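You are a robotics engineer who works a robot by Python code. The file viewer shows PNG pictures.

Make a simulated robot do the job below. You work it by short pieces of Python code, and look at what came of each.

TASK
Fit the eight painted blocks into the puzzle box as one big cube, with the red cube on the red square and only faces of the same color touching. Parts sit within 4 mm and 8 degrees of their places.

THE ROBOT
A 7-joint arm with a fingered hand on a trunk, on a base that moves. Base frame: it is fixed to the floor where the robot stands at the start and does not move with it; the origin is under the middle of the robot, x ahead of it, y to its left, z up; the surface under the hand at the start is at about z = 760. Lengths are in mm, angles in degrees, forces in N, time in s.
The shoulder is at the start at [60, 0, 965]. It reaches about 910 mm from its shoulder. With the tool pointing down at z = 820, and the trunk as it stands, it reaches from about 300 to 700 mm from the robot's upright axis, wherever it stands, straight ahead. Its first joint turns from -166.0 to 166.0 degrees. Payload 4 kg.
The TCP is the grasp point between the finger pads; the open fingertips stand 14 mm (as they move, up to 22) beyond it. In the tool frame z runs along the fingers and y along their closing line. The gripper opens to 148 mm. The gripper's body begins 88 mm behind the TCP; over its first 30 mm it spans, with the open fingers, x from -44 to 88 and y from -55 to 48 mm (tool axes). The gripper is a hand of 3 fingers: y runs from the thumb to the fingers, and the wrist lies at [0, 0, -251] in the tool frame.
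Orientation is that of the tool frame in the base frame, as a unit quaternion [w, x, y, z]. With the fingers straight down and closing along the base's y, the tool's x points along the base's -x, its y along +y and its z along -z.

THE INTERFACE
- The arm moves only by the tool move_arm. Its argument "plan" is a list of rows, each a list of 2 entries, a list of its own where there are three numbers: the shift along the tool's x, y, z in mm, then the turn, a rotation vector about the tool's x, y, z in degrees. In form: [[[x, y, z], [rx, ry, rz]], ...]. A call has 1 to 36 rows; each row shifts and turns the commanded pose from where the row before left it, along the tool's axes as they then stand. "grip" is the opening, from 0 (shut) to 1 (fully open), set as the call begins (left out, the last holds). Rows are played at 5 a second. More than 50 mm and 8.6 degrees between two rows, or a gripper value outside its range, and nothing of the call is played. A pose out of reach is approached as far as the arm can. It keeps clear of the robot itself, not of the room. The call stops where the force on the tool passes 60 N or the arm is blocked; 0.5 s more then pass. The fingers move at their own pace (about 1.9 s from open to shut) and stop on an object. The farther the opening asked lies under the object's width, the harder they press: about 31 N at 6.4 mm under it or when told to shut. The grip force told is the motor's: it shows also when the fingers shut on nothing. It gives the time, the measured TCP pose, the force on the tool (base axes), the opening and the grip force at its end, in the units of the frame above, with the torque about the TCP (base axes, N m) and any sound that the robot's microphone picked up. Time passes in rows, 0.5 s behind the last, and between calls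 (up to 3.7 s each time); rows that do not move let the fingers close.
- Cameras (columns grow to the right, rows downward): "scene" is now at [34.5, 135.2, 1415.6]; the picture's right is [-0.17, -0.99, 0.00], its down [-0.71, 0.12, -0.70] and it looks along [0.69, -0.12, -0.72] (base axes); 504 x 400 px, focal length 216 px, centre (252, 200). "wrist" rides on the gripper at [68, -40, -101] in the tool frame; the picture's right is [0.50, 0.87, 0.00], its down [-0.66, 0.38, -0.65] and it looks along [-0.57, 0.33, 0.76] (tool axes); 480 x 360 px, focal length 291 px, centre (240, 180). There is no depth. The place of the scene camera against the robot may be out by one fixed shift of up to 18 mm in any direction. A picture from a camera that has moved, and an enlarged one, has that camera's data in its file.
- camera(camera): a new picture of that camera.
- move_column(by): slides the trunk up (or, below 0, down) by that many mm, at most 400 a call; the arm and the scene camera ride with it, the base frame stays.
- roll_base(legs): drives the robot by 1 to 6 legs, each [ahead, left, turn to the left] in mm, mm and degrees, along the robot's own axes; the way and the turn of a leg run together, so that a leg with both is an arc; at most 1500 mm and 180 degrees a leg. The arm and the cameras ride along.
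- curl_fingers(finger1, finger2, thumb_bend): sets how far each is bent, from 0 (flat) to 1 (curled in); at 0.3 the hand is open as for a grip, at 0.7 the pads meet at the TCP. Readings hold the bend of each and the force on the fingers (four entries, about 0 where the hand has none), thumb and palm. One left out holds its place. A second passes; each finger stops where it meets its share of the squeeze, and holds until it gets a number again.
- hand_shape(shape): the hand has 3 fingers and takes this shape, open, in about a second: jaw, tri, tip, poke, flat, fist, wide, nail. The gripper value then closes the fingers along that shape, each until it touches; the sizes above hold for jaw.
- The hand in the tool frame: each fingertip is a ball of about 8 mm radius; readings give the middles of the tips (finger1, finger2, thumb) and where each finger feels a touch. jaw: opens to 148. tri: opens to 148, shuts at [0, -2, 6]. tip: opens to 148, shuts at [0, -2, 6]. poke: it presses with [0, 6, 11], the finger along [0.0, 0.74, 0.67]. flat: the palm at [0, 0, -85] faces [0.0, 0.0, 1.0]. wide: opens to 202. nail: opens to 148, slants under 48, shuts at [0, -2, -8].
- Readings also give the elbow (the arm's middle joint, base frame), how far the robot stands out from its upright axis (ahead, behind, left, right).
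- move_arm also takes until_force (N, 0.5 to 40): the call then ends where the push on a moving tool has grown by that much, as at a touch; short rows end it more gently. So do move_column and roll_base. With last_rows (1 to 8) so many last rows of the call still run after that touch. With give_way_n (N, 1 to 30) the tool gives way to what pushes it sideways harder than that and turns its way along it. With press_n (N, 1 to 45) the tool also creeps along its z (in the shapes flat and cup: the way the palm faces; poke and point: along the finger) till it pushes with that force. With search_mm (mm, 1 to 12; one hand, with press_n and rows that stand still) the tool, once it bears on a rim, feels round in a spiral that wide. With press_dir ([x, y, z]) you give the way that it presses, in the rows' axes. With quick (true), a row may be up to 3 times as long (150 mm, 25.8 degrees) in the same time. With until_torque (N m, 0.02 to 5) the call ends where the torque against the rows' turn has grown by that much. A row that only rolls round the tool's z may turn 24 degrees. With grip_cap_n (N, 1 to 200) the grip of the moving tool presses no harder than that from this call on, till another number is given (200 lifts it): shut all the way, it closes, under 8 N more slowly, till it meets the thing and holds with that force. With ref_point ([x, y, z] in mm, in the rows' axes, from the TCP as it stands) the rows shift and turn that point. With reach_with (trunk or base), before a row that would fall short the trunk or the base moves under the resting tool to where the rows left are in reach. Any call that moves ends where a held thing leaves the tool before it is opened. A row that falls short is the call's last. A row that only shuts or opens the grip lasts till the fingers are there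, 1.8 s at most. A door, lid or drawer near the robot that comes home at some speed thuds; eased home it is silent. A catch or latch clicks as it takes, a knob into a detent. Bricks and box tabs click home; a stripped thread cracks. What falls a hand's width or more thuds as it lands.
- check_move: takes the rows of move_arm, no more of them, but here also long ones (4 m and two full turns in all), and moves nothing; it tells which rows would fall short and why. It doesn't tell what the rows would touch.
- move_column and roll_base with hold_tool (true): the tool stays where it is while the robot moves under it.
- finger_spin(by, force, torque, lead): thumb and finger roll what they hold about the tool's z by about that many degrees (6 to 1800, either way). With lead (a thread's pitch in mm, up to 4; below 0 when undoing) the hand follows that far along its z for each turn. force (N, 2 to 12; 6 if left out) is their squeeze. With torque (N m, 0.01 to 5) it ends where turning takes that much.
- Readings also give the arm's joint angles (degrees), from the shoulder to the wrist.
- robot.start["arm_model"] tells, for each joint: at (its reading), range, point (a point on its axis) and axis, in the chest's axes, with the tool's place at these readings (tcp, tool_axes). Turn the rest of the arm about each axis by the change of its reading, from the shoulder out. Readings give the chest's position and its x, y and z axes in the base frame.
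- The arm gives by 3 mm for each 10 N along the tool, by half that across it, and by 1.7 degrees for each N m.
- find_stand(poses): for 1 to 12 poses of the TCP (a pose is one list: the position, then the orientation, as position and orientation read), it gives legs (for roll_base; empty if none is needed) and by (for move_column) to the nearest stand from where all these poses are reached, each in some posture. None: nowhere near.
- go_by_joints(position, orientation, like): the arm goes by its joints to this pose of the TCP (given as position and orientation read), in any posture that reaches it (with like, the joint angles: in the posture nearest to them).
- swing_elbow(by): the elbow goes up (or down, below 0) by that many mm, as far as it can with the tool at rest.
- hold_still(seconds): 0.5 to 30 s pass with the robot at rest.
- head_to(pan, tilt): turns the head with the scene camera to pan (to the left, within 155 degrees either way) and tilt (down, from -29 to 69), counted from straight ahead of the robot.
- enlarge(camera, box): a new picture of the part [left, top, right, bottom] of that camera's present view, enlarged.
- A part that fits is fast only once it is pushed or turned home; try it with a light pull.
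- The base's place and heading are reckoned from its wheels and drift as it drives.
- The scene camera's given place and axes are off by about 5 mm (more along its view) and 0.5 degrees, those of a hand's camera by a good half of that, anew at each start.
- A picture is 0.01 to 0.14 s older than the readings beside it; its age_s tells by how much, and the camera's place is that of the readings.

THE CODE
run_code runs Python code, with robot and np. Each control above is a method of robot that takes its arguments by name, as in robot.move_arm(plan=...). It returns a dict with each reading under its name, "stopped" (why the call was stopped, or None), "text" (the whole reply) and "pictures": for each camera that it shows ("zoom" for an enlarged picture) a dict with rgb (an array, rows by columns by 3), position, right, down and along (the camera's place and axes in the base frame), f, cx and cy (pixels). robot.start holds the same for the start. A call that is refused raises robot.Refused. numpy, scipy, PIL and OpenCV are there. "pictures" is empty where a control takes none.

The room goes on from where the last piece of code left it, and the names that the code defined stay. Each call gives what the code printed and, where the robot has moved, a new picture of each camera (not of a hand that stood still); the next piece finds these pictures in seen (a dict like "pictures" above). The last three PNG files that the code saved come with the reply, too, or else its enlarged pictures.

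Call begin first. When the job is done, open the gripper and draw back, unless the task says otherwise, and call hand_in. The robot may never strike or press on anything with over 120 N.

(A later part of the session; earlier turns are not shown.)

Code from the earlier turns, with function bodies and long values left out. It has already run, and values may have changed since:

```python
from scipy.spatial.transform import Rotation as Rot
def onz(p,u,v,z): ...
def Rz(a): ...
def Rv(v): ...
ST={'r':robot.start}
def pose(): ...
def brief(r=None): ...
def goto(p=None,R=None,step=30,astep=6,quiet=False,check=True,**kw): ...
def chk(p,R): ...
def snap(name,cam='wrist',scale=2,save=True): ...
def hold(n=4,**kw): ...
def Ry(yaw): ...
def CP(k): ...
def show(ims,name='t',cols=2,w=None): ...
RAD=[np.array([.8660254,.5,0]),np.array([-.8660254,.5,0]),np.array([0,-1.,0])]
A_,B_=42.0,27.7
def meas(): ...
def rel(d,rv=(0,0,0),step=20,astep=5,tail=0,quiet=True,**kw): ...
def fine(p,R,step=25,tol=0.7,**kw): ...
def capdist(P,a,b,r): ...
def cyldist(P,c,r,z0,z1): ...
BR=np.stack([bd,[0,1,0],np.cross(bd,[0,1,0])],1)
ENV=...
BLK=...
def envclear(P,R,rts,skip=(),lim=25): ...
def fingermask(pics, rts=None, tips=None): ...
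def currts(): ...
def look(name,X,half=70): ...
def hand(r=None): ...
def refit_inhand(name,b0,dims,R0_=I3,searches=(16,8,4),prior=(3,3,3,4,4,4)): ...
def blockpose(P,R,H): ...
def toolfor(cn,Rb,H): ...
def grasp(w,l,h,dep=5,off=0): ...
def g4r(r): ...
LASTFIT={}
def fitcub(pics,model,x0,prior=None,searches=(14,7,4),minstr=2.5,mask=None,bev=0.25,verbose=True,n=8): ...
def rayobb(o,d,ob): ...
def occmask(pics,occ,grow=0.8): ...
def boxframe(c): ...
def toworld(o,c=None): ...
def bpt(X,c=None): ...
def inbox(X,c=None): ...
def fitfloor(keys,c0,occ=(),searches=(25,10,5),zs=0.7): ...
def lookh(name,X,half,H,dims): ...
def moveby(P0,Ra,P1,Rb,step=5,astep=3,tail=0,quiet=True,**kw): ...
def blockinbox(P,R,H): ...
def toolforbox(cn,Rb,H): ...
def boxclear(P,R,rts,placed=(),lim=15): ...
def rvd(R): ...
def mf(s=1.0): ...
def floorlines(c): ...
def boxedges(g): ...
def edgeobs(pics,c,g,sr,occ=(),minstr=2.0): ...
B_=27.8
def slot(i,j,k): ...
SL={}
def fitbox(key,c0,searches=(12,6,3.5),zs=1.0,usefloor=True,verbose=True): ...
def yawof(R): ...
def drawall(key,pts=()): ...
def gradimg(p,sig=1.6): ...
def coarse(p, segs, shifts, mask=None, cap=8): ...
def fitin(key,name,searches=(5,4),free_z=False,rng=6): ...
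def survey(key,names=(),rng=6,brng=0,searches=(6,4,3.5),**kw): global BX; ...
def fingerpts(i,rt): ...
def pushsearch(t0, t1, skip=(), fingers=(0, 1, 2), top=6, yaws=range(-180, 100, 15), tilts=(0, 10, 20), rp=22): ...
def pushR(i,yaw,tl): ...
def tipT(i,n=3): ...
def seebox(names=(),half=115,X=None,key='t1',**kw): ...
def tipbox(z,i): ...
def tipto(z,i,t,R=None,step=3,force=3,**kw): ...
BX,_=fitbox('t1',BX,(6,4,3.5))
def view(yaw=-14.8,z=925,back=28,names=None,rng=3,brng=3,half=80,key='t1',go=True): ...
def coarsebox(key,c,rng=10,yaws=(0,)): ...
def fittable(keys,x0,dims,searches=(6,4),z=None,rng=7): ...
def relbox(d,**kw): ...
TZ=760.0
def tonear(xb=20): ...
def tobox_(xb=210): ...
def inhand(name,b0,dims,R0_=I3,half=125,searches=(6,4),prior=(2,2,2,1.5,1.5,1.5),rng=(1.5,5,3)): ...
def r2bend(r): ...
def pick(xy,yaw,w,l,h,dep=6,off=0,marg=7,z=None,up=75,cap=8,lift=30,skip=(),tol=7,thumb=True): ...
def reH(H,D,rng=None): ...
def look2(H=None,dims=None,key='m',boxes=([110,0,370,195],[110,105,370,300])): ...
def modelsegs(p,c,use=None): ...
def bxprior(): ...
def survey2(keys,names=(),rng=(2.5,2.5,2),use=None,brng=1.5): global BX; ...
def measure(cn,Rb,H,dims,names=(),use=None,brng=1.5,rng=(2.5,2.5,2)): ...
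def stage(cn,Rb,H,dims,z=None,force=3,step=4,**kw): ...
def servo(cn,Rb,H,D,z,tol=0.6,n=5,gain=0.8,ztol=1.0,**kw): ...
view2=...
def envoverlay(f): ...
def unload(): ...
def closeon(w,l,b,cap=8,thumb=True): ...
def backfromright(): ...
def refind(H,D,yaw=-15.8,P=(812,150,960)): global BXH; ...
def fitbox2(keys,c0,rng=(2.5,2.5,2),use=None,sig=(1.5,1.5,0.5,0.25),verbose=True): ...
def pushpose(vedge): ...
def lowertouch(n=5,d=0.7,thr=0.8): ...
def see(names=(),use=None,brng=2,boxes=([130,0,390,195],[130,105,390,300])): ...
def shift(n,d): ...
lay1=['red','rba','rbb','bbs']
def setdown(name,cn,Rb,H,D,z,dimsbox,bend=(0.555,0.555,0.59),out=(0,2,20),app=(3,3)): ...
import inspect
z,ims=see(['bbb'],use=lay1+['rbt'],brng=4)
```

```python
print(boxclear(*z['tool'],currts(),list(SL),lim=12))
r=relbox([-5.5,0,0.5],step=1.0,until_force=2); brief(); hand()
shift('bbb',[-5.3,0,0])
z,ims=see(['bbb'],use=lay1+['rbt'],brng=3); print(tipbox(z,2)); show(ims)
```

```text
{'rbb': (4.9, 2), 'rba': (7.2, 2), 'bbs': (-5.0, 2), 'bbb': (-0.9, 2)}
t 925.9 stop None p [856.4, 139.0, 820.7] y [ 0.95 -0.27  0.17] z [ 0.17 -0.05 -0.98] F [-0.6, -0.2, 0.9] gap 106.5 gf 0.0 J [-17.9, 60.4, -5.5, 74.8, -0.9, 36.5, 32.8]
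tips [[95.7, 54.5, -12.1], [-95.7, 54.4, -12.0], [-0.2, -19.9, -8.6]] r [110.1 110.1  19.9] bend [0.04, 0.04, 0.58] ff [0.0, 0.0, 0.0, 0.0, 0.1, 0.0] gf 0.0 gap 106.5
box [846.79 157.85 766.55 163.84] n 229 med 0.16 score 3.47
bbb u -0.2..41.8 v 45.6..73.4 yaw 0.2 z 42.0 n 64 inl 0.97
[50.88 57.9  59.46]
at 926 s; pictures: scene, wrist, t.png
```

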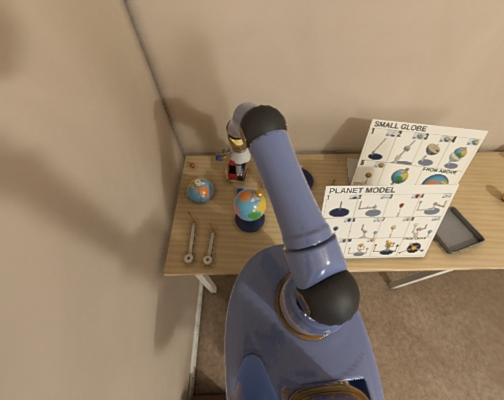

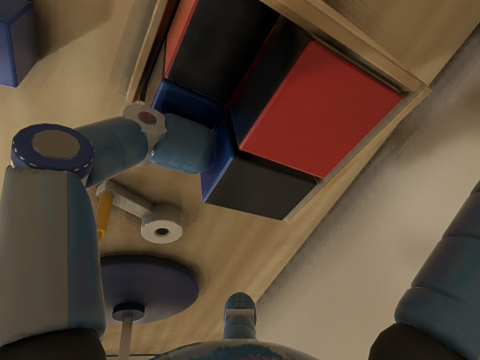

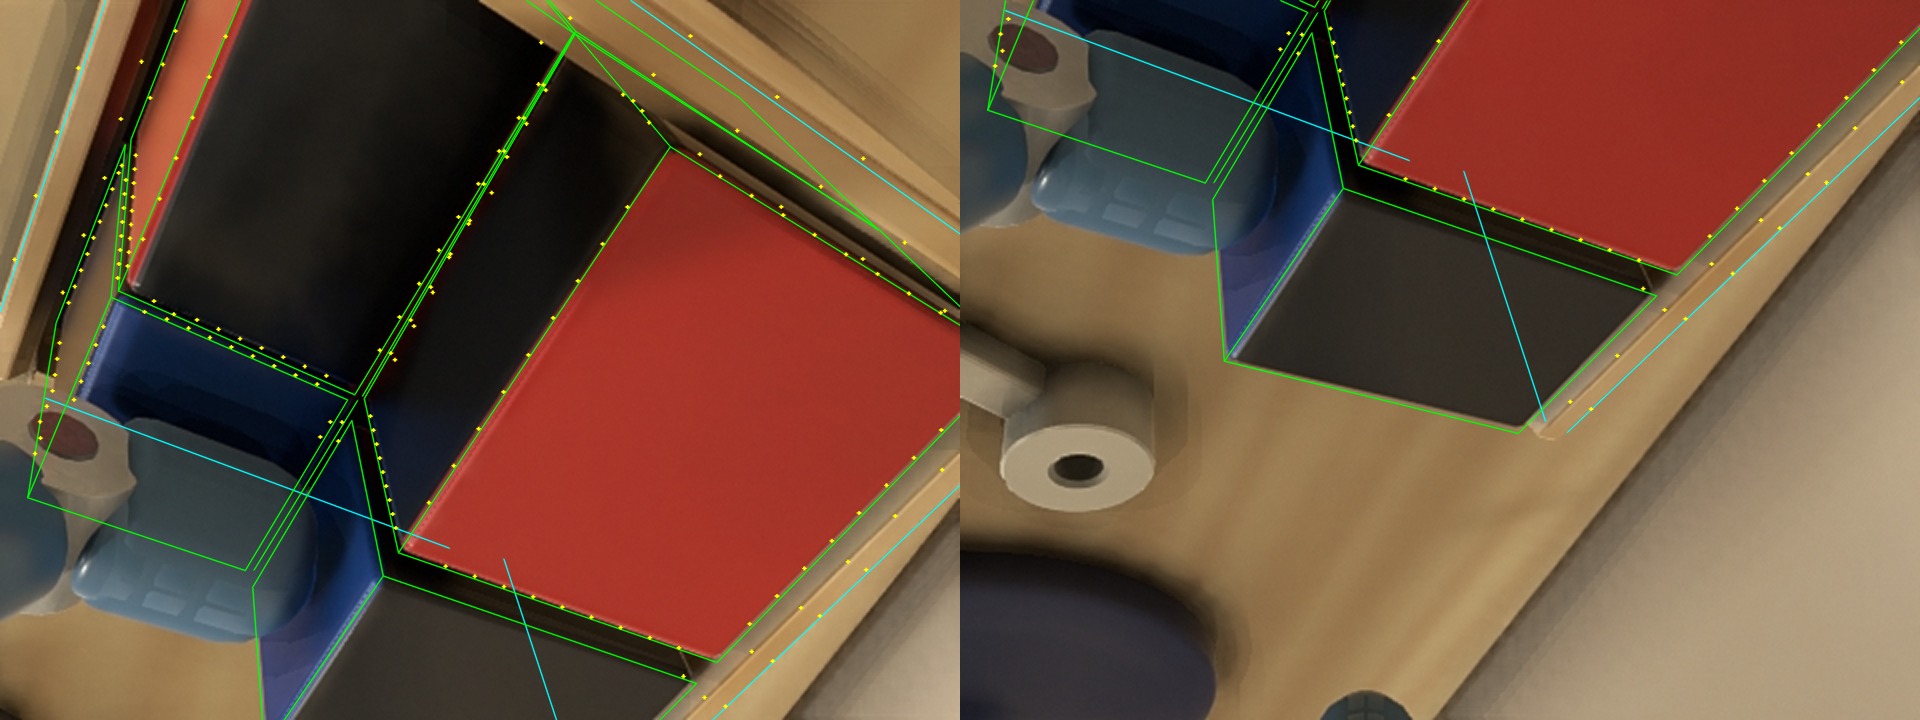

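```python
relbox([8,2,2],step=3); relbox([4,4,65],step=12); brief()
pushsearch(np.array([21.,86,62]),np.array([21.,78.5,62]),skip=('bbb',))
print(ENV.keys())
```

```text
t 929.2 stop None p [843.3, 135.6, 887.5] y [ 0.95 -0.27  0.18] z [ 0.17 -0.05 -0.98] F [-0.4, 0.5, 0.5] gap 106.2 gf 0.0 J [-18.3, 50.8, -5.8, 80.6, -1.1, 40.3, 32.3]
[(-8.5, 0, 60, 0, ('box', 0)), (-8.5, 0, 60, 10, ('box', 0)), (-8.5, 0, 60, 20, ('box', 0)), (-8.5, 0, 75, 0, ('box', 0)), (-8.5, 0, 75, 10, ('box', 0)), (-8.5, 0, 75, 20, ('box', 0))]
[(-8.5, 1, -180, 0, ('box', 1)), (-8.5, 1, -180, 10, ('box', 1)), (-8.5, 1, -180, 20, ('box', 1)), (-8.5, 1, -165, 0, ('box', 1)), (-8.5, 1, -165, 10, ('box', 1)), (-8.5, 1, -165, 20, ('box', 1))]
[(-8.5, 2, -60, 10, ('box', 2)), (-8.5, 2, -60, 20, ('box', 2)), (-8.5, 2, -45, 0, ('box', 2)), (-8.5, 2, -45, 10, ('box', 2)), (-8.5, 2, -45, 20, ('box', 2)), (-8.5, 2, -30, 0, ('box', 2))]
dict_keys(['globe', 'knob', 'gbase', 'gstem', 'pin1', 'arm1', 'hub1', 'pin2', 'half', 'board1', 'pole', 'pbase', 'table', 'wall', 'hub3', 'pin3', 'box', 'board2', 'pin4', 'arm4'])
at 929 s; pictures: scene, wrist
```

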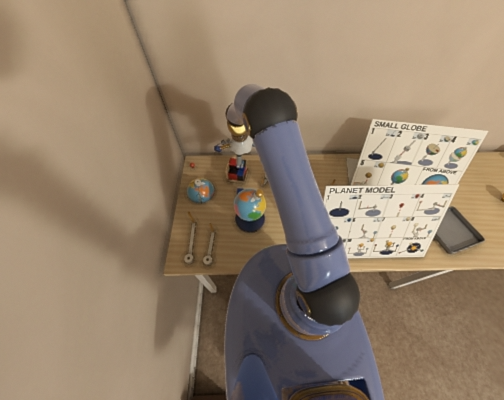

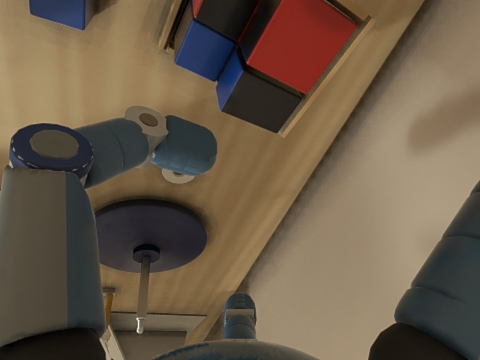

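```python
def pushsearch(t0,t1,skip=(),fingers=(0,1,2),top=5,yaws=range(-180,100,15),tilts=(0,10,20),rp=22,ro=110,mindot=.7):
    O,Rx=boxframe(BX); out=[]; dirp=(np.array(t1,float)-t0); dirp/=np.linalg.norm(dirp)
    for i in fingers:
        rts=[ro]*3; rts[i]=rp; tip=fingerpts(i,rp)[0]
        for yaw in yaws:
            for tl in tilts:
                R=Ry(yaw); inward=-(R@RAD[i])
                if inward@(Rx@dirp)<mindot: continue
                R=Rv(np.cross(inward,[0,0,1])*tl)@R
                w=99;wn=''
                for t in (t0,t1):
                    P=bpt(t)-R@tip
                    d=boxclear(P,R,rts,[k for k in SL if k not in skip],99); d.pop('floor',0); 
                    d={k:v for k,v in d.items() if not(v[1]==i and k not in('wallX','wallY'))}
                    d.update(envclear(P,R,rts,lim=99,skip=('table','box')))
                    k=min(d,key=lambda k:d[k][0])
                    if d[k][0]<w: w=d[k][0]; wn=(k,d[k][1])
                out.append((w,i,yaw,tl,wn))
    out.sort(key=lambda a:-a[0])
    for i in fingers: print([o for o in out if o[1]==i][:top])
for ro in (110,90,70):
    print(ro); pushsearch(np.array([21.,86,62]),np.array([21.,78.5,62]),skip=('bbb',),ro=ro,tilts=(0,10,20,30))
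```

```text
110
[(13.7, 0, 60, 30, ('wallX', 0)), (12.7, 0, 60, 20, ('wall', 2)), (10.6, 0, 75, 30, ('wall', 2)), (8.9, 0, 90, 30, ('wall', 2)), (7.3, 0, 60, 10, ('wall', 2))]
[(13.7, 1, -180, 30, ('wallX', 1)), (13.3, 1, -135, 30, ('wallX', 1)), (13.1, 1, -135, 20, ('wall', 0)), (12.7, 1, -180, 20, ('wall', 0)), (12.2, 1, -120, 20, ('wallX', 1))]
[(13.7, 2, -60, 30, ('wallX', 2)), (13.1, 2, -15, 30, ('wallX', 2)), (13.0, 2, -15, 20, ('wallX', 2)), (12.7, 2, -60, 20, ('wall', 1)), (12.2, 2, 0, 30, ('wallX', 2))]
90
[(13.7, 0, 60, 30, ('wallX', 0)), (13.7, 0, 75, 30, ('wallX', 0)), (13.7, 0, 90, 30, ('wallX', 0)), (12.2, 0, 60, 20, ('wallY', 1)), (11.4, 0, 90, 20, ('wallY', 1))]
[(13.7, 1, -180, 30, ('wallX', 1)), (13.7, 1, -165, 30, ('wallX', 1)), (13.7, 1, -150, 30, ('wallX', 1)), (13.3, 1, -135, 30, ('wallX', 1)), (13.2, 1, -135, 20, ('wallX', 1))]
[(13.7, 2, -60, 30, ('wallX', 2)), (13.7, 2, -45, 30, ('wallX', 2)), (13.7, 2, -30, 30, ('wallX', 2)), (13.1, 2, -15, 30, ('wallX', 2)), (13.0, 2, -15, 20, ('wallX', 2))]
70
[(13.7, 0, 75, 30, ('wallX', 0)), (13.7, 0, 90, 30, ('wallX', 0)), (12.7, 0, 60, 30, ('rbt', 1)), (9.0, 0, 90, 20, ('wallY', 1)), (4.2, 0, 75, 20, ('wallY', 1))]
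[(13.7, 1, -165, 30, ('wallX', 1)), (13.7, 1, -150, 30, ('wallX', 1)), (13.3, 1, -135, 30, ('wallX', 1)), (13.2, 1, -135, 20, ('wallX', 1)), (13.1, 1, -135, 10, ('wallX', 1))]
[(13.7, 2, -45, 30, ('wallX', 2)), (13.7, 2, -30, 30, ('wallX', 2)), (13.1, 2, -15, 30, ('wallX', 2)), (13.0, 2, -15, 20, ('wallX', 2)), (12.8, 2, -15, 10, ('wallX', 2))]
at 929 s; pictures: none, as the robot has not moved
```

```python
relbox([0,0,40],step=15); hold(6,grip=0.6,grip_cap_n=8)
ims=view2(yaw=-60,z=945,back=30,use=lay1+['rbt'],names=['bbb'],brng=4)
tonear(20)
show(ims)
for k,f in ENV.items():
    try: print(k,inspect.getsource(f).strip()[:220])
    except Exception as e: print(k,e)
```

```text
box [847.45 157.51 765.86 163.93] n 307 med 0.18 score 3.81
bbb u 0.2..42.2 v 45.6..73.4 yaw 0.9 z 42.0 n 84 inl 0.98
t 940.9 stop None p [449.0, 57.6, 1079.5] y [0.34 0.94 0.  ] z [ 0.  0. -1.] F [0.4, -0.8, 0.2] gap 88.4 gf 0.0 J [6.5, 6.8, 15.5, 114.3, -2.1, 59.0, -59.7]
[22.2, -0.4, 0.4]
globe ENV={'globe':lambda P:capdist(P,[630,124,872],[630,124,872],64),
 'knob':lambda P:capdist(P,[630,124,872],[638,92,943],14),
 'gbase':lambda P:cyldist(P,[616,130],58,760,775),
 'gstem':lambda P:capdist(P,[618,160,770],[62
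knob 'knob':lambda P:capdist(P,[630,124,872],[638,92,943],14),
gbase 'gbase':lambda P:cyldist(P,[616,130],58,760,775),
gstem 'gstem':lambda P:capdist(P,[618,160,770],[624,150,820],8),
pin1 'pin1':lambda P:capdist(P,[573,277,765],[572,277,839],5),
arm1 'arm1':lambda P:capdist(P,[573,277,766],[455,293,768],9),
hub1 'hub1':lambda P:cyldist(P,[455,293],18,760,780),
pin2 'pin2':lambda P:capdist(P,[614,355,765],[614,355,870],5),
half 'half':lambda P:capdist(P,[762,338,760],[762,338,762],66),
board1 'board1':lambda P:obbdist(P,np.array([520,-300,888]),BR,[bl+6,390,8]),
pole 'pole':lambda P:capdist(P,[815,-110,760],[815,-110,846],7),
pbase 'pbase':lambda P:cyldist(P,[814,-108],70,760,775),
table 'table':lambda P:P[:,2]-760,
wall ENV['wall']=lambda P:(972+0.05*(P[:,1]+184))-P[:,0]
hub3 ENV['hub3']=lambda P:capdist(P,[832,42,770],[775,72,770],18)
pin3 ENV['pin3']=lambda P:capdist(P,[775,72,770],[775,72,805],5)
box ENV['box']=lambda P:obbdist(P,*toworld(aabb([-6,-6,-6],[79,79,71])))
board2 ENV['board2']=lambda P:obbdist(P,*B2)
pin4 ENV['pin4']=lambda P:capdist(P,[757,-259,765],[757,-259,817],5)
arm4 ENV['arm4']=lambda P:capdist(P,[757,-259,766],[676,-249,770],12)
at 941 s; pictures: scene, wrist, t.png
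```

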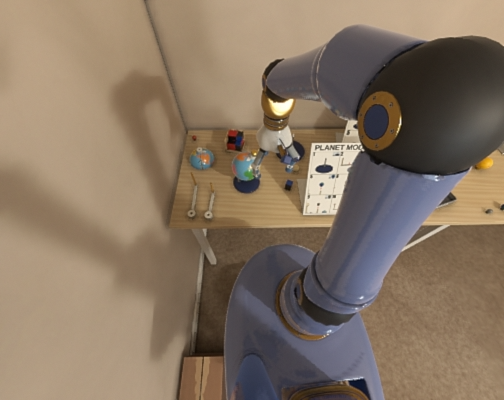

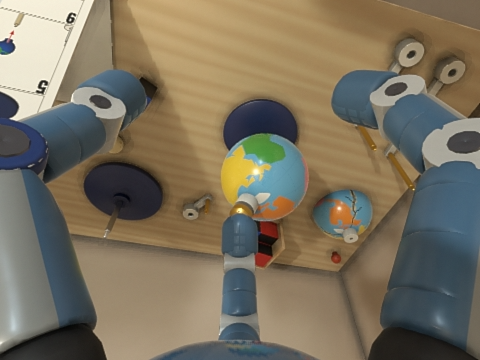

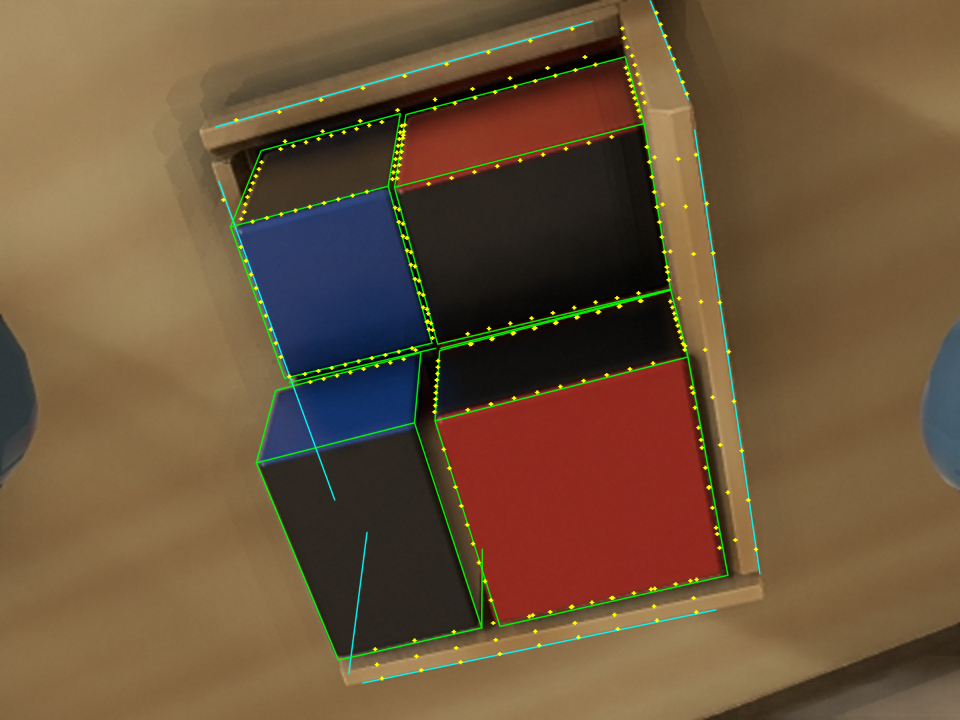

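```python
def leanR(yaw,th):
    # th>0: finger side (+y tool) goes down (wrist toward +y tool); th<0: thumb side down
    R=Ry(yaw); d=R[:,1]; return Rv(np.cross([0,0,1],d)*th)@R
PP=np.array([0,11.2,6.])
c=BLK['BB2'][0]; yb=57.8
for th in (25,30,35):
    R=leanR(yb-180,-th); d=-Ry(yb-180)[:,1]
    pw=c+[0,0,21-6.5]+2*d; P=pw-R@PP
    print(th,R[:,2],P,envclear(P,R,[31]*3,skip=(),lim=45), envclear(P-40*R[:,2],R,[31]*3,lim=45))
    for yaw in (0,30,58):
        R2=leanR(yaw,90-th); P2=np.array([500,40,760+16.])-R2@PP
        print('   lay',yaw,envclear(P2,R2,[23]*3,lim=45),envclear(P2,R2,[32]*3,lim=45))
R=leanR(yb-180,-30); P=c+[0,0,14.5]-R@PP
q=lambda R:list(np.roll(Rot.from_matrix(R).as_quat(),1))
print(robot.find_stand(poses=[[*P,*q(R)]])['text'])
for yaw in (-30,0,30,58):
    R2=leanR(yaw,60); P2=np.array([500,40,776.])-R2@PP
    print(yaw,robot.find_stand(poses=[[*P2,*q(R2)]])['text'])
```

```text
25 [ 0.36 -0.23 -0.91] [567.57 -51.17 796.2 ] {'globe': (31.9, 4), 'board1': (24.4, 1), 'table': (9.7, 2), 'BB2': (5.0, 0)} {'board1': (9.7, 1), 'BB2': (26.2, 0)}
   lay 0 {'globe': (28.5, 3), 'gbase': (14.6, 1), 'pin1': (31.5, 3), 'table': (5.7, 0)} {'globe': (28.5, 3), 'gbase': (9.4, 1), 'pin1': (31.5, 3), 'table': (2.1, 0)}
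   lay 30 {'gbase': (37.1, 1), 'table': (5.7, 0)} {'gbase': (33.3, 1), 'table': (2.1, 0)}
   lay 58 {'table': (5.7, 0)} {'table': (2.1, 0)}
30 [ 0.42 -0.27 -0.87] [567.56 -51.17 795.1 ] {'globe': (34.6, 4), 'board1': (24.4, 1), 'table': (6.4, 2), 'BB2': (5.0, 0)} {'board1': (12.0, 1), 'table': (41.0, 2), 'BB2': (25.3, 0)}
   lay 0 {'globe': (24.4, 3), 'gbase': (16.7, 1), 'table': (6.3, 0)} {'globe': (24.4, 3), 'gbase': (11.6, 1), 'table': (2.6, 0)}
   lay 30 {'gbase': (37.8, 1), 'table': (6.3, 0)} {'gbase': (33.8, 1), 'table': (2.6, 0)}
   lay 58 {'table': (6.3, 0)} {'table': (2.6, 0)}
35 [ 0.49 -0.31 -0.82] [567.63 -51.21 793.99] {'globe': (38.0, 4), 'board1': (24.4, 1), 'table': (3.3, 2), 'BB2': (5.0, 0)} {'board1': (15.3, 1), 'table': (36.1, 2), 'BB2': (24.4, 0)}
   lay 0 {'globe': (21.1, 3), 'gbase': (19.3, 1), 'table': (6.6, 0)} {'globe': (21.1, 3), 'gbase': (14.5, 1), 'table': (3.2, 0)}
   lay 30 {'gbase': (38.7, 1), 'table': (6.6, 0)} {'gbase': (34.5, 1), 'table': (3.2, 0)}
   lay 58 {'table': (6.6, 0)} {'table': (3.2, 0)}
legs: []
by: 0.0
-30 legs: [[75.0, 0.0, 0.0]]
by: -100.0
0 legs: []
by: -100.0
30 legs: []
by: 0.0
58 legs: []
by: 0.0
at 941 s; pictures: scene, wrist
```

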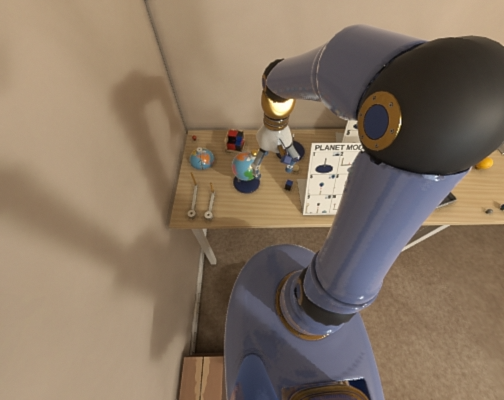

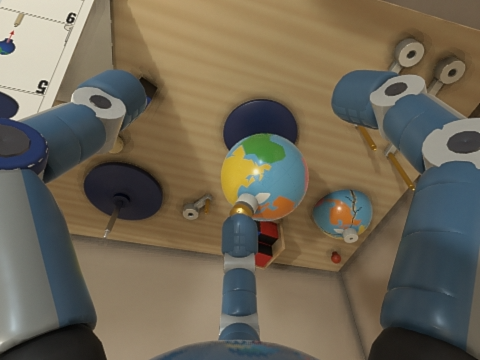

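```python
R=leanR(yb-180,-30); d=-Ry(yb-180)[:,1]; Pg=c+[0,0,14.5]+2*d-R@PP
for o in ([0,0,20],d*15+[0,0,20],d*30+[0,0,25],d*45+[0,15,45],d*60+[0,20,80],d*70+[0,30,150],d*70+[0,30,220]):
    print(np.round(o),envclear(Pg+o,R,[31]*3,lim=45))
Pv=Pg+d*60+[0,20,80]
hold(5,grip=g4r(31))
goto([470,60,1080],Ry(yb-180),quiet=True); chk(Pg+d*70+[0,30,220],R)
```

```text
[ 0  0 20] {'globe': (35.9, 4), 'board1': (16.8, 1), 'table': (26.4, 2), 'BB2': (12.3, 0)}
[-13.   8.  20.] {'globe': (43.2, 4), 'board1': (14.8, 1), 'table': (26.4, 2), 'BB2': (12.3, 0)}
[-25.  16.  25.] {'board1': (16.9, 1), 'table': (31.4, 2), 'BB2': (20.3, 0)}
[-38.  39.  45.] {'board1': (40.3, 1)}
[-51.  52.  80.] {}
[-59.  67. 150.] {}
[-59.  67. 220.] {}
every row is in reach
fingertips at the last pose, as now bent (base frame): [[535.0, 30.0, 1019.0], [506.0, -16.0, 1019.0], [487.0, 28.0, 996.0]]
at 947 s; pictures: scene, wrist
```

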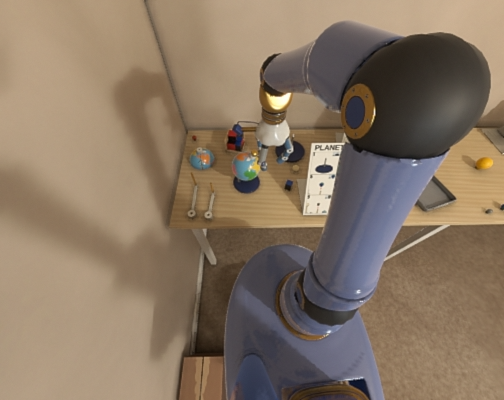

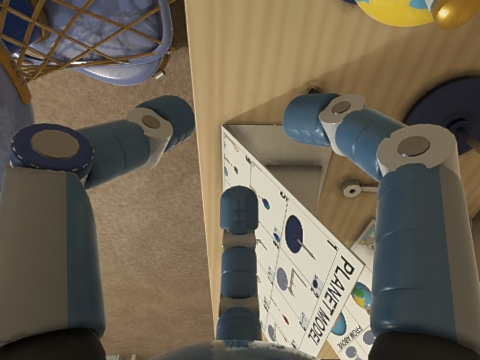

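```python
goto(Pg+d*70+[0,30,220],R,step=20,quiet=True); goto(Pv,R,step=15); print(ST['r'].get('elbow'))
zz=look('pk',c,70)
x2,ims=fittable(['pk'],[580,-59,57.8],[B_,B_,A_],rng=9); print(x2,LASTFIT)
snap('bv')
show(ims)
```

```text
t 951.3 stop None p [515.9, -0.1, 875.3] y [ 0.73 -0.46  0.5 ] z [ 0.42 -0.27 -0.86] F [-0.1, -0.1, 0.5] gap 45.9 gf 0.1 J [-19.8, 34.0, -10.0, 131.5, -113.7, 16.9, 156.7]
[286.7, 71.4, 1395.8]
fit [577.19 -66.3   58.89] n 74 med 0.11 inl 0.99
[577.19 -66.3   58.89] {'n': 74, 'inl': np.float64(0.9864864864864865), 'score': np.float64(7.971888241476896)}
at 952 s; pictures: scene, wrist, bv.png, t.png
```

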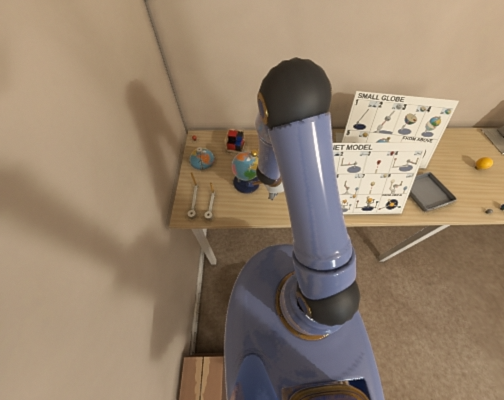

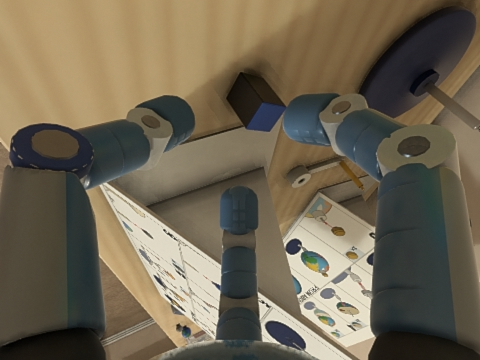

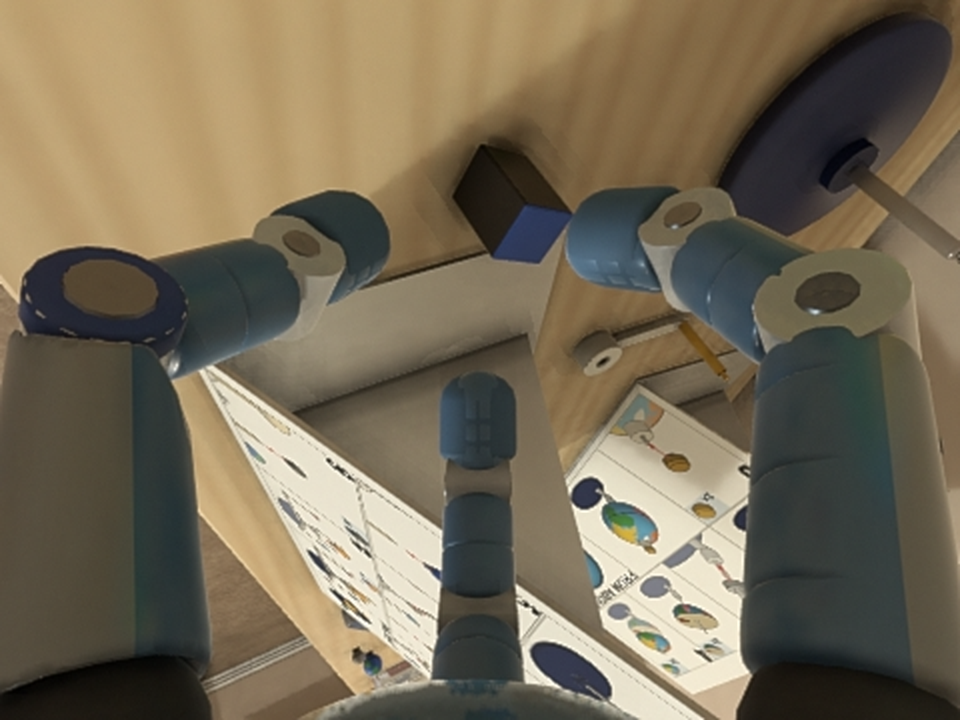

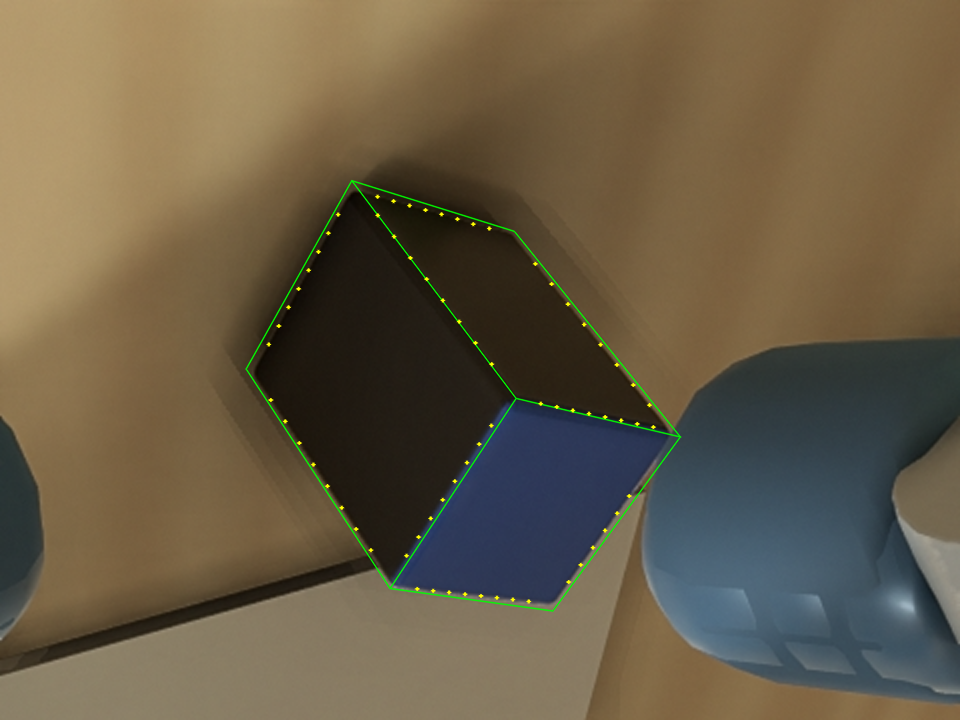

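```python
p=CP('bv')
for u,v in [(352,288),(480,255),(558,243)]: print('foot',onz(p,u/2,v/2,763))
print('board corner',onz(p,200/2,370/2,762), 'weight',onz(p,297/2,412/2,763),onz(p,528/2,335/2,763))
# board near edge: intersect rays with board plane
n=BR[:,2]; c0=np.array([520,-300,888.])
for u,v in [(205,368),(300,420),(430,520),(560,622),(630,672)]:
    X=onz(p,u/2,v/2,700); o=p['position']; dd=X-o; t=((c0-o)@n)/(dd@n); print('edge',o+t*dd)
print(BR)
BLK['BB2']=(np.array([x2[0],x2[1],781.]),Rz(x2[2]),[B_,B_,A_])
def tg(x,th=30,o=(0,0,0)):
    R=leanR(x[2]-180,-th); d=-Ry(x[2]-180)[:,1]
    return np.array([x[0],x[1],TZ+42-6.5])+2*d-R@PP+np.array(o,float),R
chk(*tg(x2))
print([ (j['range']) for j in robot.start['arm_model']['joints']] if isinstance(robot.start['arm_model'],dict) and 'joints' in robot.start['arm_model'] else robot.start['arm_model'])
```

```text
foot [ 506.54 -105.18  763.  ]
foot [ 572.6  -111.46  763.  ]
foot [ 619.49 -122.17  763.  ]
board corner [ 429.87 -127.39  762.  ] weight [ 460.35 -189.54  763.  ] [ 609.51 -200.43  763.  ]
edge [ 425.95 -158.05  737.17]
edge [ 463.4  -142.69  797.23]
edge [ 502.17 -166.19  859.41]
edge [ 540.95 -192.92  921.6 ]
edge [ 560.83 -198.81  953.47]
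[[ 0.53  0.   -0.85]
 [ 0.    1.    0.  ]
 [ 0.85  0.    0.53]]
every row is in reach
fingertips at the last pose, as now bent (base frame): [[592.0, -43.0, 798.0], [564.0, -89.0, 798.0], [544.0, -45.0, 775.0]]
{'at': [-4.77, -4.31, -8.11, 104.66, -0.62, 79.61, -93.2], 'range': [[-164.0, 164.0], [-84.0, 118.0], [-147.0, 147.0], [2.0, 147.0], [-164.0, 164.0], [-115.0, 115.0], [-172.0, 172.0]], 'point': [[60.0, -0.1, -161.7], [60.0, -0.1, 0.2], [52.4, -0.7, 100.9], [71.1, -4.3, 338.6], [179.3, -10.8, 355.8], [395.3, -22.9, 316.1], [395.3, -22.9, 246.1]], 'axis': [[0.0, 0.0001, -1.0], [-0.0832, 0.9965, 0.0001], [-0.0749, -0.0063, 0.9972], [0.0579, 0.9983, 0.0107], [0.9821, -0.055, -0.1804], [0.0559, 0.9984, 0.0001], [0.0, 0.0001, -1.0]], 'slides': [False, False, False, False, False, False, False], 'tcp': [395.3, -22.8, 65.4], 'tool_axes': [[-1.0, 0.0001, 0.0], [0.0001, 1.0, 0.0001], [0.0, 0.0001, -1.0]]}
at 952 s; pictures: scene, wrist
```

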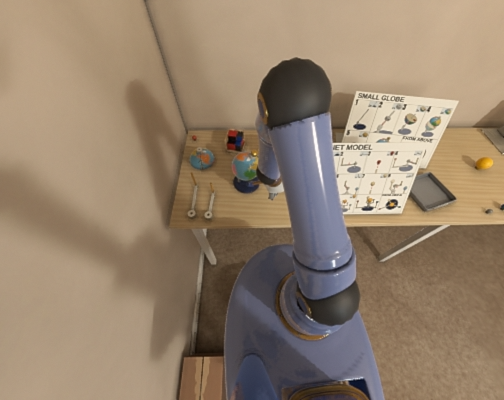

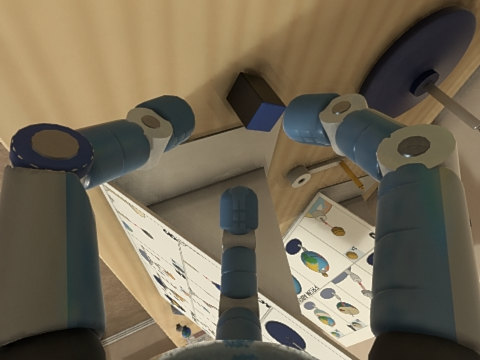

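```python
Pg,R=tg(x2)
way=[pose()[0]-Pg,np.array([-15,45,58.]),np.array([3,7,26.]),np.zeros(3)]
for a,b in zip(way[:-1],way[1:]):
    for t in (.33,.66,1): print(np.round(a+(b-a)*t),envclear(Pg+a+(b-a)*t,R,[31]*3,lim=30))
goto(Pg+way[1],R,step=10,until_force=4)
r=goto(Pg+way[2],R,step=5,until_force=3); print(r.get('elbow'))
zz=look('pk',BLK['BB2'][0],85)
x3,ims=fittable(['pk'],x2,[B_,B_,A_],rng=5); print(x3,LASTFIT); show(ims)
```

```text
[-38.  54.  73.] {}
[-26.  50.  66.] {}
[-15.  45.  58.] {}
[-9. 32. 47.] {'board1': (25.3, 1)}
[-3. 20. 37.] {'board1': (16.5, 1), 'BB2': (24.5, 1)}
[ 3.  7. 26.] {'board1': (14.2, 1), 'BB2': (14.3, 1)}
[ 2.  5. 17.] {'board1': (15.2, 1), 'table': (23.8, 2), 'BB2': (7.3, 1)}
[1. 2. 9.] {'board1': (16.2, 1), 'table': (15.2, 2), 'BB2': (3.3, 1)}
[0. 0. 0.] {'board1': (17.1, 1), 'table': (6.4, 2), 'BB2': (4.9, 1)}
t 954.0 stop None p [549.9, -12.8, 855.3] y [ 0.74 -0.45  0.5 ] z [ 0.43 -0.26 -0.86] F [0.0, 0.2, 0.1] gap 45.9 gf 0.0 J [-12.9, 39.6, -6.3, 124.6, -116.3, 16.9, 154.8]
t 956.7 stop None p [568.3, -51.8, 819.4] y [ 0.74 -0.44  0.5 ] z [ 0.43 -0.26 -0.86] F [-0.1, -0.3, -0.5] gap 45.9 gf 0.1 J [1.9, 46.5, 3.4, 120.2, -125.9, 21.9, 155.1]
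[347.5, 0.4, 1339.2]
fit [577.98 -65.75  58.33] n 70 med 0.15 inl 0.94
[577.98 -65.75  58.33] {'n': 70, 'inl': np.float64(0.9428571428571428), 'score': np.float64(7.585890656261903)}
at 957 s; pictures: scene, wrist, t.png
```

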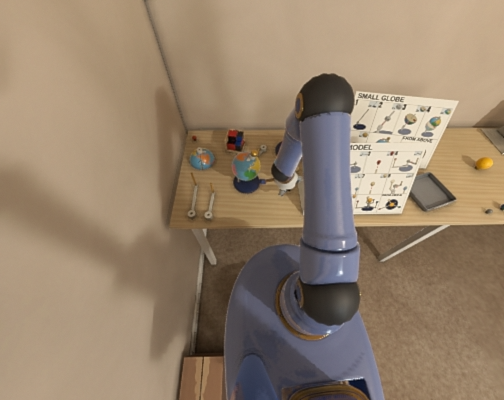

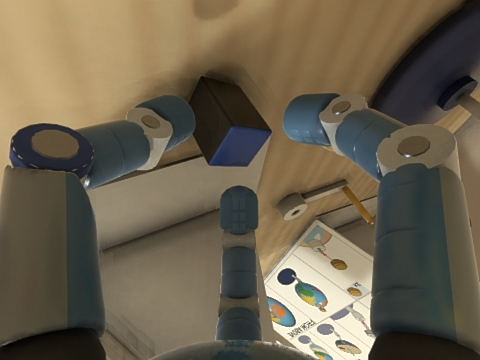

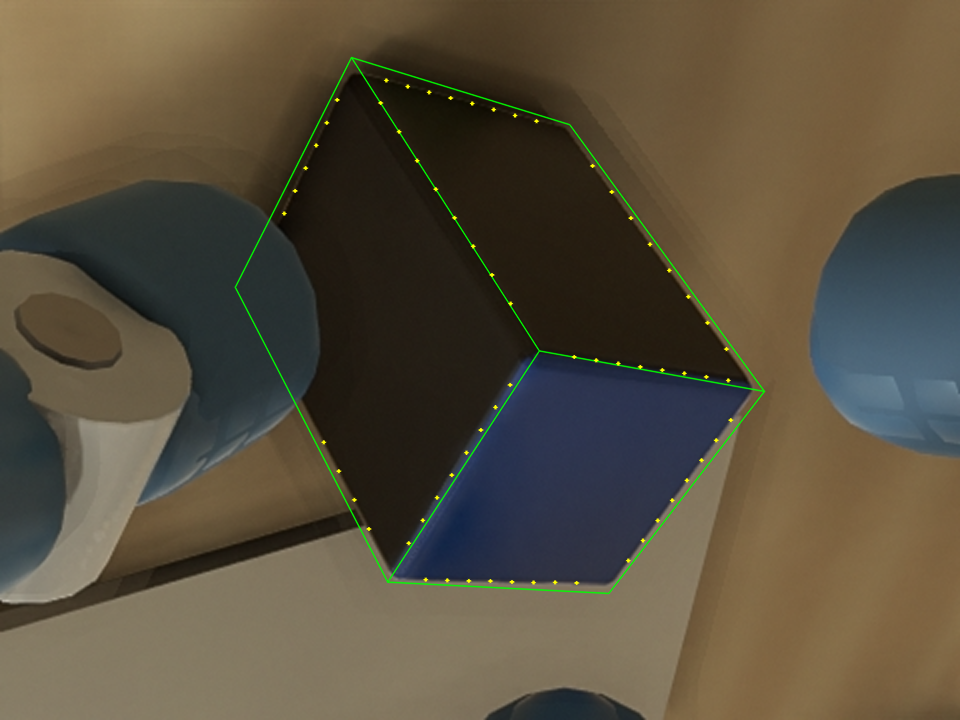

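```python
BLK['BB2']=(np.array([x3[0],x3[1],781.]),Rz(x3[2]),[B_,B_,A_])
r=moveby(*zz['tool'],*tg(x3,o=(0,0,16)),step=3,until_force=3)
zz=look('pk',BLK['BB2'][0],100)
x3,ims=fittable(['pk'],x3,[B_,B_,A_],rng=2.4); print(x3,LASTFIT, zz['tool'][0]-tg(x3)[0])
r=moveby(*zz['tool'],*tg(x3,o=(0,0,0.5)),step=3,until_force=3)
zz=look('pk',BLK['BB2'][0],105)
x3,ims2=fittable(['pk'],x3,[B_,B_,A_],rng=2.4); print(x3,LASTFIT, zz['tool'][0]-tg(x3)[0]); hand()
P,Rm=zz['tool']; b0=Rm.T@(np.array([x3[0],x3[1],781.])-P); R0=Rm.T@Rz(x3[2]); print(b0,R0)
Hf,ims3=inhand('h',b0,[B_,B_,A_],R0_=R0,rng=None,prior=(3,3,3,1.5,1.5,1.5)); print(Hf, Rm@Hf[:3]+P)
show(ims2+ims3)
```

```text
fit [578.44 -63.91  57.51] n 71 med 0.19 inl 0.87
[578.44 -63.91  57.51] {'n': 71, 'inl': np.float64(0.8732394366197183), 'score': np.float64(7.307069465603667)} [-0.   -2.06 15.89]
fit [578.29 -64.28  59.94] n 71 med 0.18 inl 0.83
[578.29 -64.28  59.94] {'n': 71, 'inl': np.float64(0.8309859154929577), 'score': np.float64(6.862958598234634)} [0.05 1.91 0.47]
tips [[27.0, 14.6, 6.0], [-26.2, 14.8, 5.7], [0.7, -31.4, 5.8]] r [30.7 30.1 31.4] bend [0.58, 0.58, 0.58] ff [0.0, 0.1, 0.0, 0.0, 0.0, 0.0] gf 0.1 gap 45.9
[-1.12  6.2  20.47] [[ 1.   -0.04  0.01]
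 [-0.04 -0.86  0.5 ]
 [-0.02 -0.5  -0.86]]
fit [-2.72  6.8  22.72 -1.05 -0.62 -0.32] n 107 med 0.05 inl 0.94
[-2.72  6.8  22.72 -1.05 -0.62 -0.32] [578.83 -66.5  779.34]
at 962 s; pictures: scene, wrist, t.png
```

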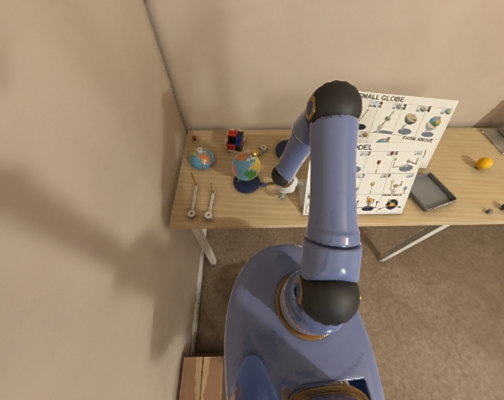

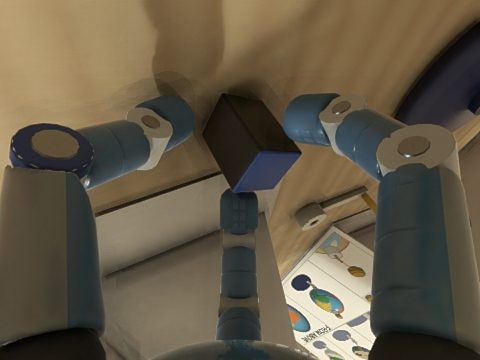

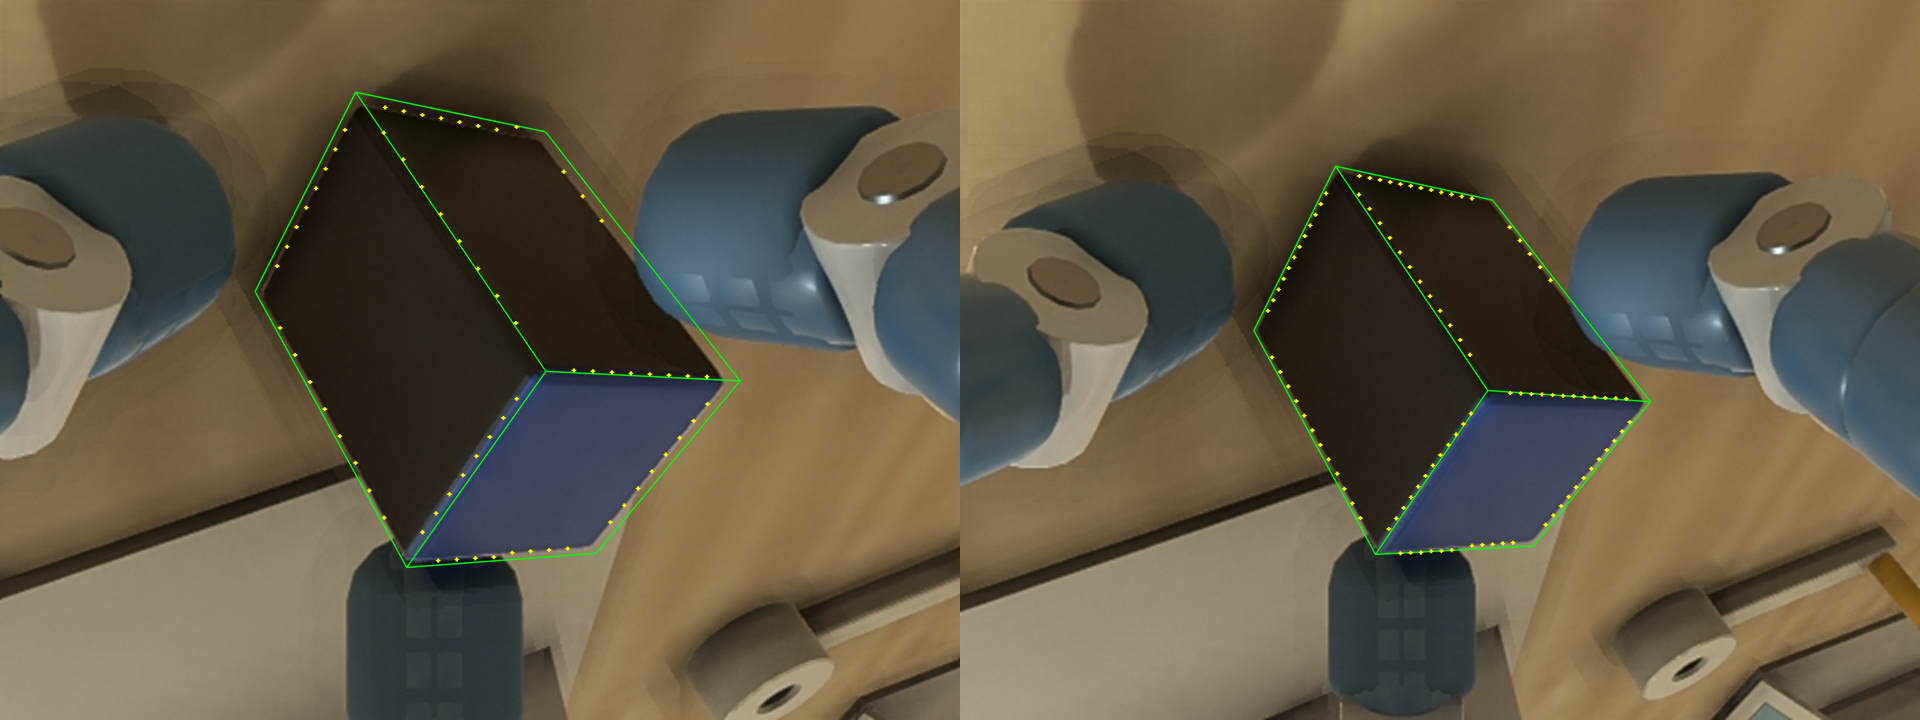

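```python
Rdes=leanR(-180,-30).T@Rz(0); bdes=PP-Rdes@np.array([0,2,14.5]); print(Rdes,bdes)
Rh=Rv(Hf[3:])@R0
def correct(bh,Rh,Rdes,bdes,rot=True):
    P,Rm=meas(); cw=P+Rm@bh; Rw=Rm@Rh
    Rn=Rw@Rdes.T if rot else Rm
    print('rot corr',rvd(Rn@Rm.T),'shift',cw-Rn@bdes-P)
    return moveby(P,Rm,cw-Rn@bdes,Rn,step=1.5,until_force=3)
# only correct yaw about the vertical
P,Rm=meas(); Rw=Rm@Rh; yawb=np.degrees(np.arctan2(Rw[1,0],Rw[0,0])); Rn=leanR(yawb-180,-30); cw=P+Rm@Hf[:3]
print(yawb,rvd(Rn@Rm.T),cw-Rn@bdes-P)
moveby(P,Rm,cw-Rn@bdes,Rn,step=1.5,until_force=3)
Hf,ims=inhand('h',bdes,[B_,B_,A_],R0_=Rdes,rng=(2.25,2.25,2.25),prior=(3,3,3,1.5,1.5,1.5)); print(Hf[:3]-bdes,Hf[3:]); show(ims)
```

```text
[[-1.    0.05 -0.02]
 [ 0.05  1.   -0.08]
 [ 0.01 -0.08 -1.  ]] [ 0.16 10.3  20.61]
59.89897075369902 [-46.02  27.06 171.33] [ 20.43 -16.42   5.11]
t 972.3 stop stopped in row 9: the force on the tool changed by as much as was asked; the commanded pose now lies on the row's line, as far along as the tool got p [578.6, -68.8, 800.3] y [-0.13  0.99  0.04] z [ 0.23  0.07 -0.97] F [-0.4, -0.2, 0.1] gap 46.0 gf 0.0 J [8.7, 50.3, -3.9, 105.2, -142.2, -15.2, 36.4]
fit [ 0.08 10.23 20.62  6.53 10.6  10.24] n 56 med 0.15 inl 0.88
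[-0.09 -0.06  0.01] [ 6.53 10.6  10.24]
at 973 s; pictures: scene, wrist, t.png
```

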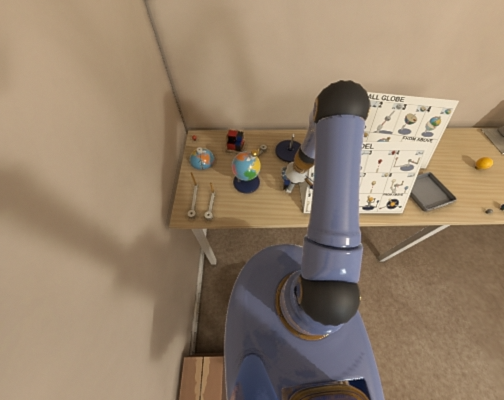

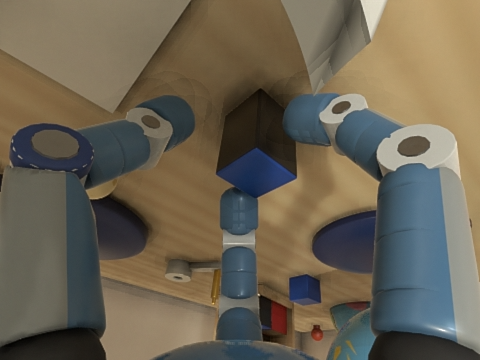

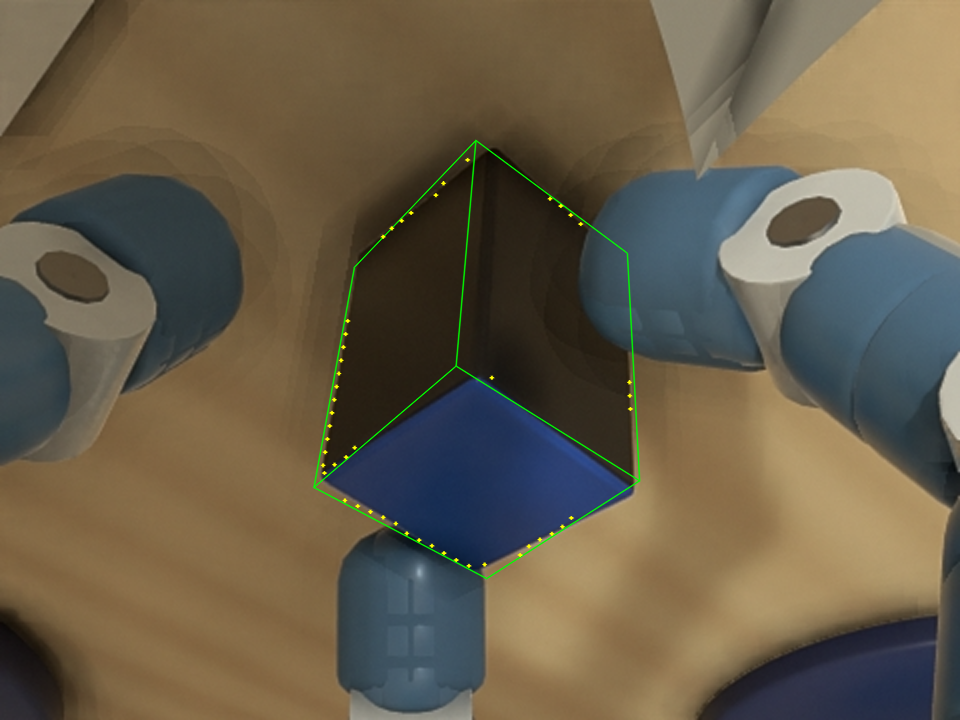

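```python
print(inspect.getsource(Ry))
Rblk_old=R0.copy(); R0=np.diag([-1.,1,-1])
print(Ry(0), leanR(-180,-30).T)
import types
mine=['c','d','R','P','p','n','o','q','a','b','t','X','u','v','PP','way','c0','dd','yb','th','f','k','b0','Rh','Rn','Rw','tg','R0','Rm','R2','P2','pw','Pg','Pv','x2','x3','Hf','cw','yawb','Rdes','bdes','ro','r','z','zz','yaw','correct','ims']
import dis
def gl(code):
    s={i.argval for i in dis.get_instructions(code) if i.opname=='LOAD_GLOBAL'}
    for k_ in code.co_consts:
        if isinstance(k_,types.CodeType): s|=gl(k_)
    return s
for nm,fn in list(globals().items())+list(ENV.items()):
    if isinstance(fn,types.FunctionType) and fn.__globals__ is globals():
        h_=gl(fn.__code__)&set(mine)
        if h_: print(nm,h_)
print(mf(1.0)); hand()
print(envclear(*meas(),[31]*3,lim=30))
snap('w'); robot.enlarge(camera='scene',box=[270,100,430,227])
```

```text
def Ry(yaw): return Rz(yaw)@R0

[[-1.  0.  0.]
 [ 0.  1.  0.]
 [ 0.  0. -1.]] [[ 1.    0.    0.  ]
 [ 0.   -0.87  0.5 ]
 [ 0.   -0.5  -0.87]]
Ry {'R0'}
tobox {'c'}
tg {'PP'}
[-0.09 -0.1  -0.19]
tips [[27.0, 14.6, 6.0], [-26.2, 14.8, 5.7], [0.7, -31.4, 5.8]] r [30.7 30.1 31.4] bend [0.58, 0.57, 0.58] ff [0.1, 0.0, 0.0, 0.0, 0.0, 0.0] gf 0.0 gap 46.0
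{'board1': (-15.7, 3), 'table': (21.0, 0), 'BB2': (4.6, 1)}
at 974 s; pictures: scene, wrist, w.png
```

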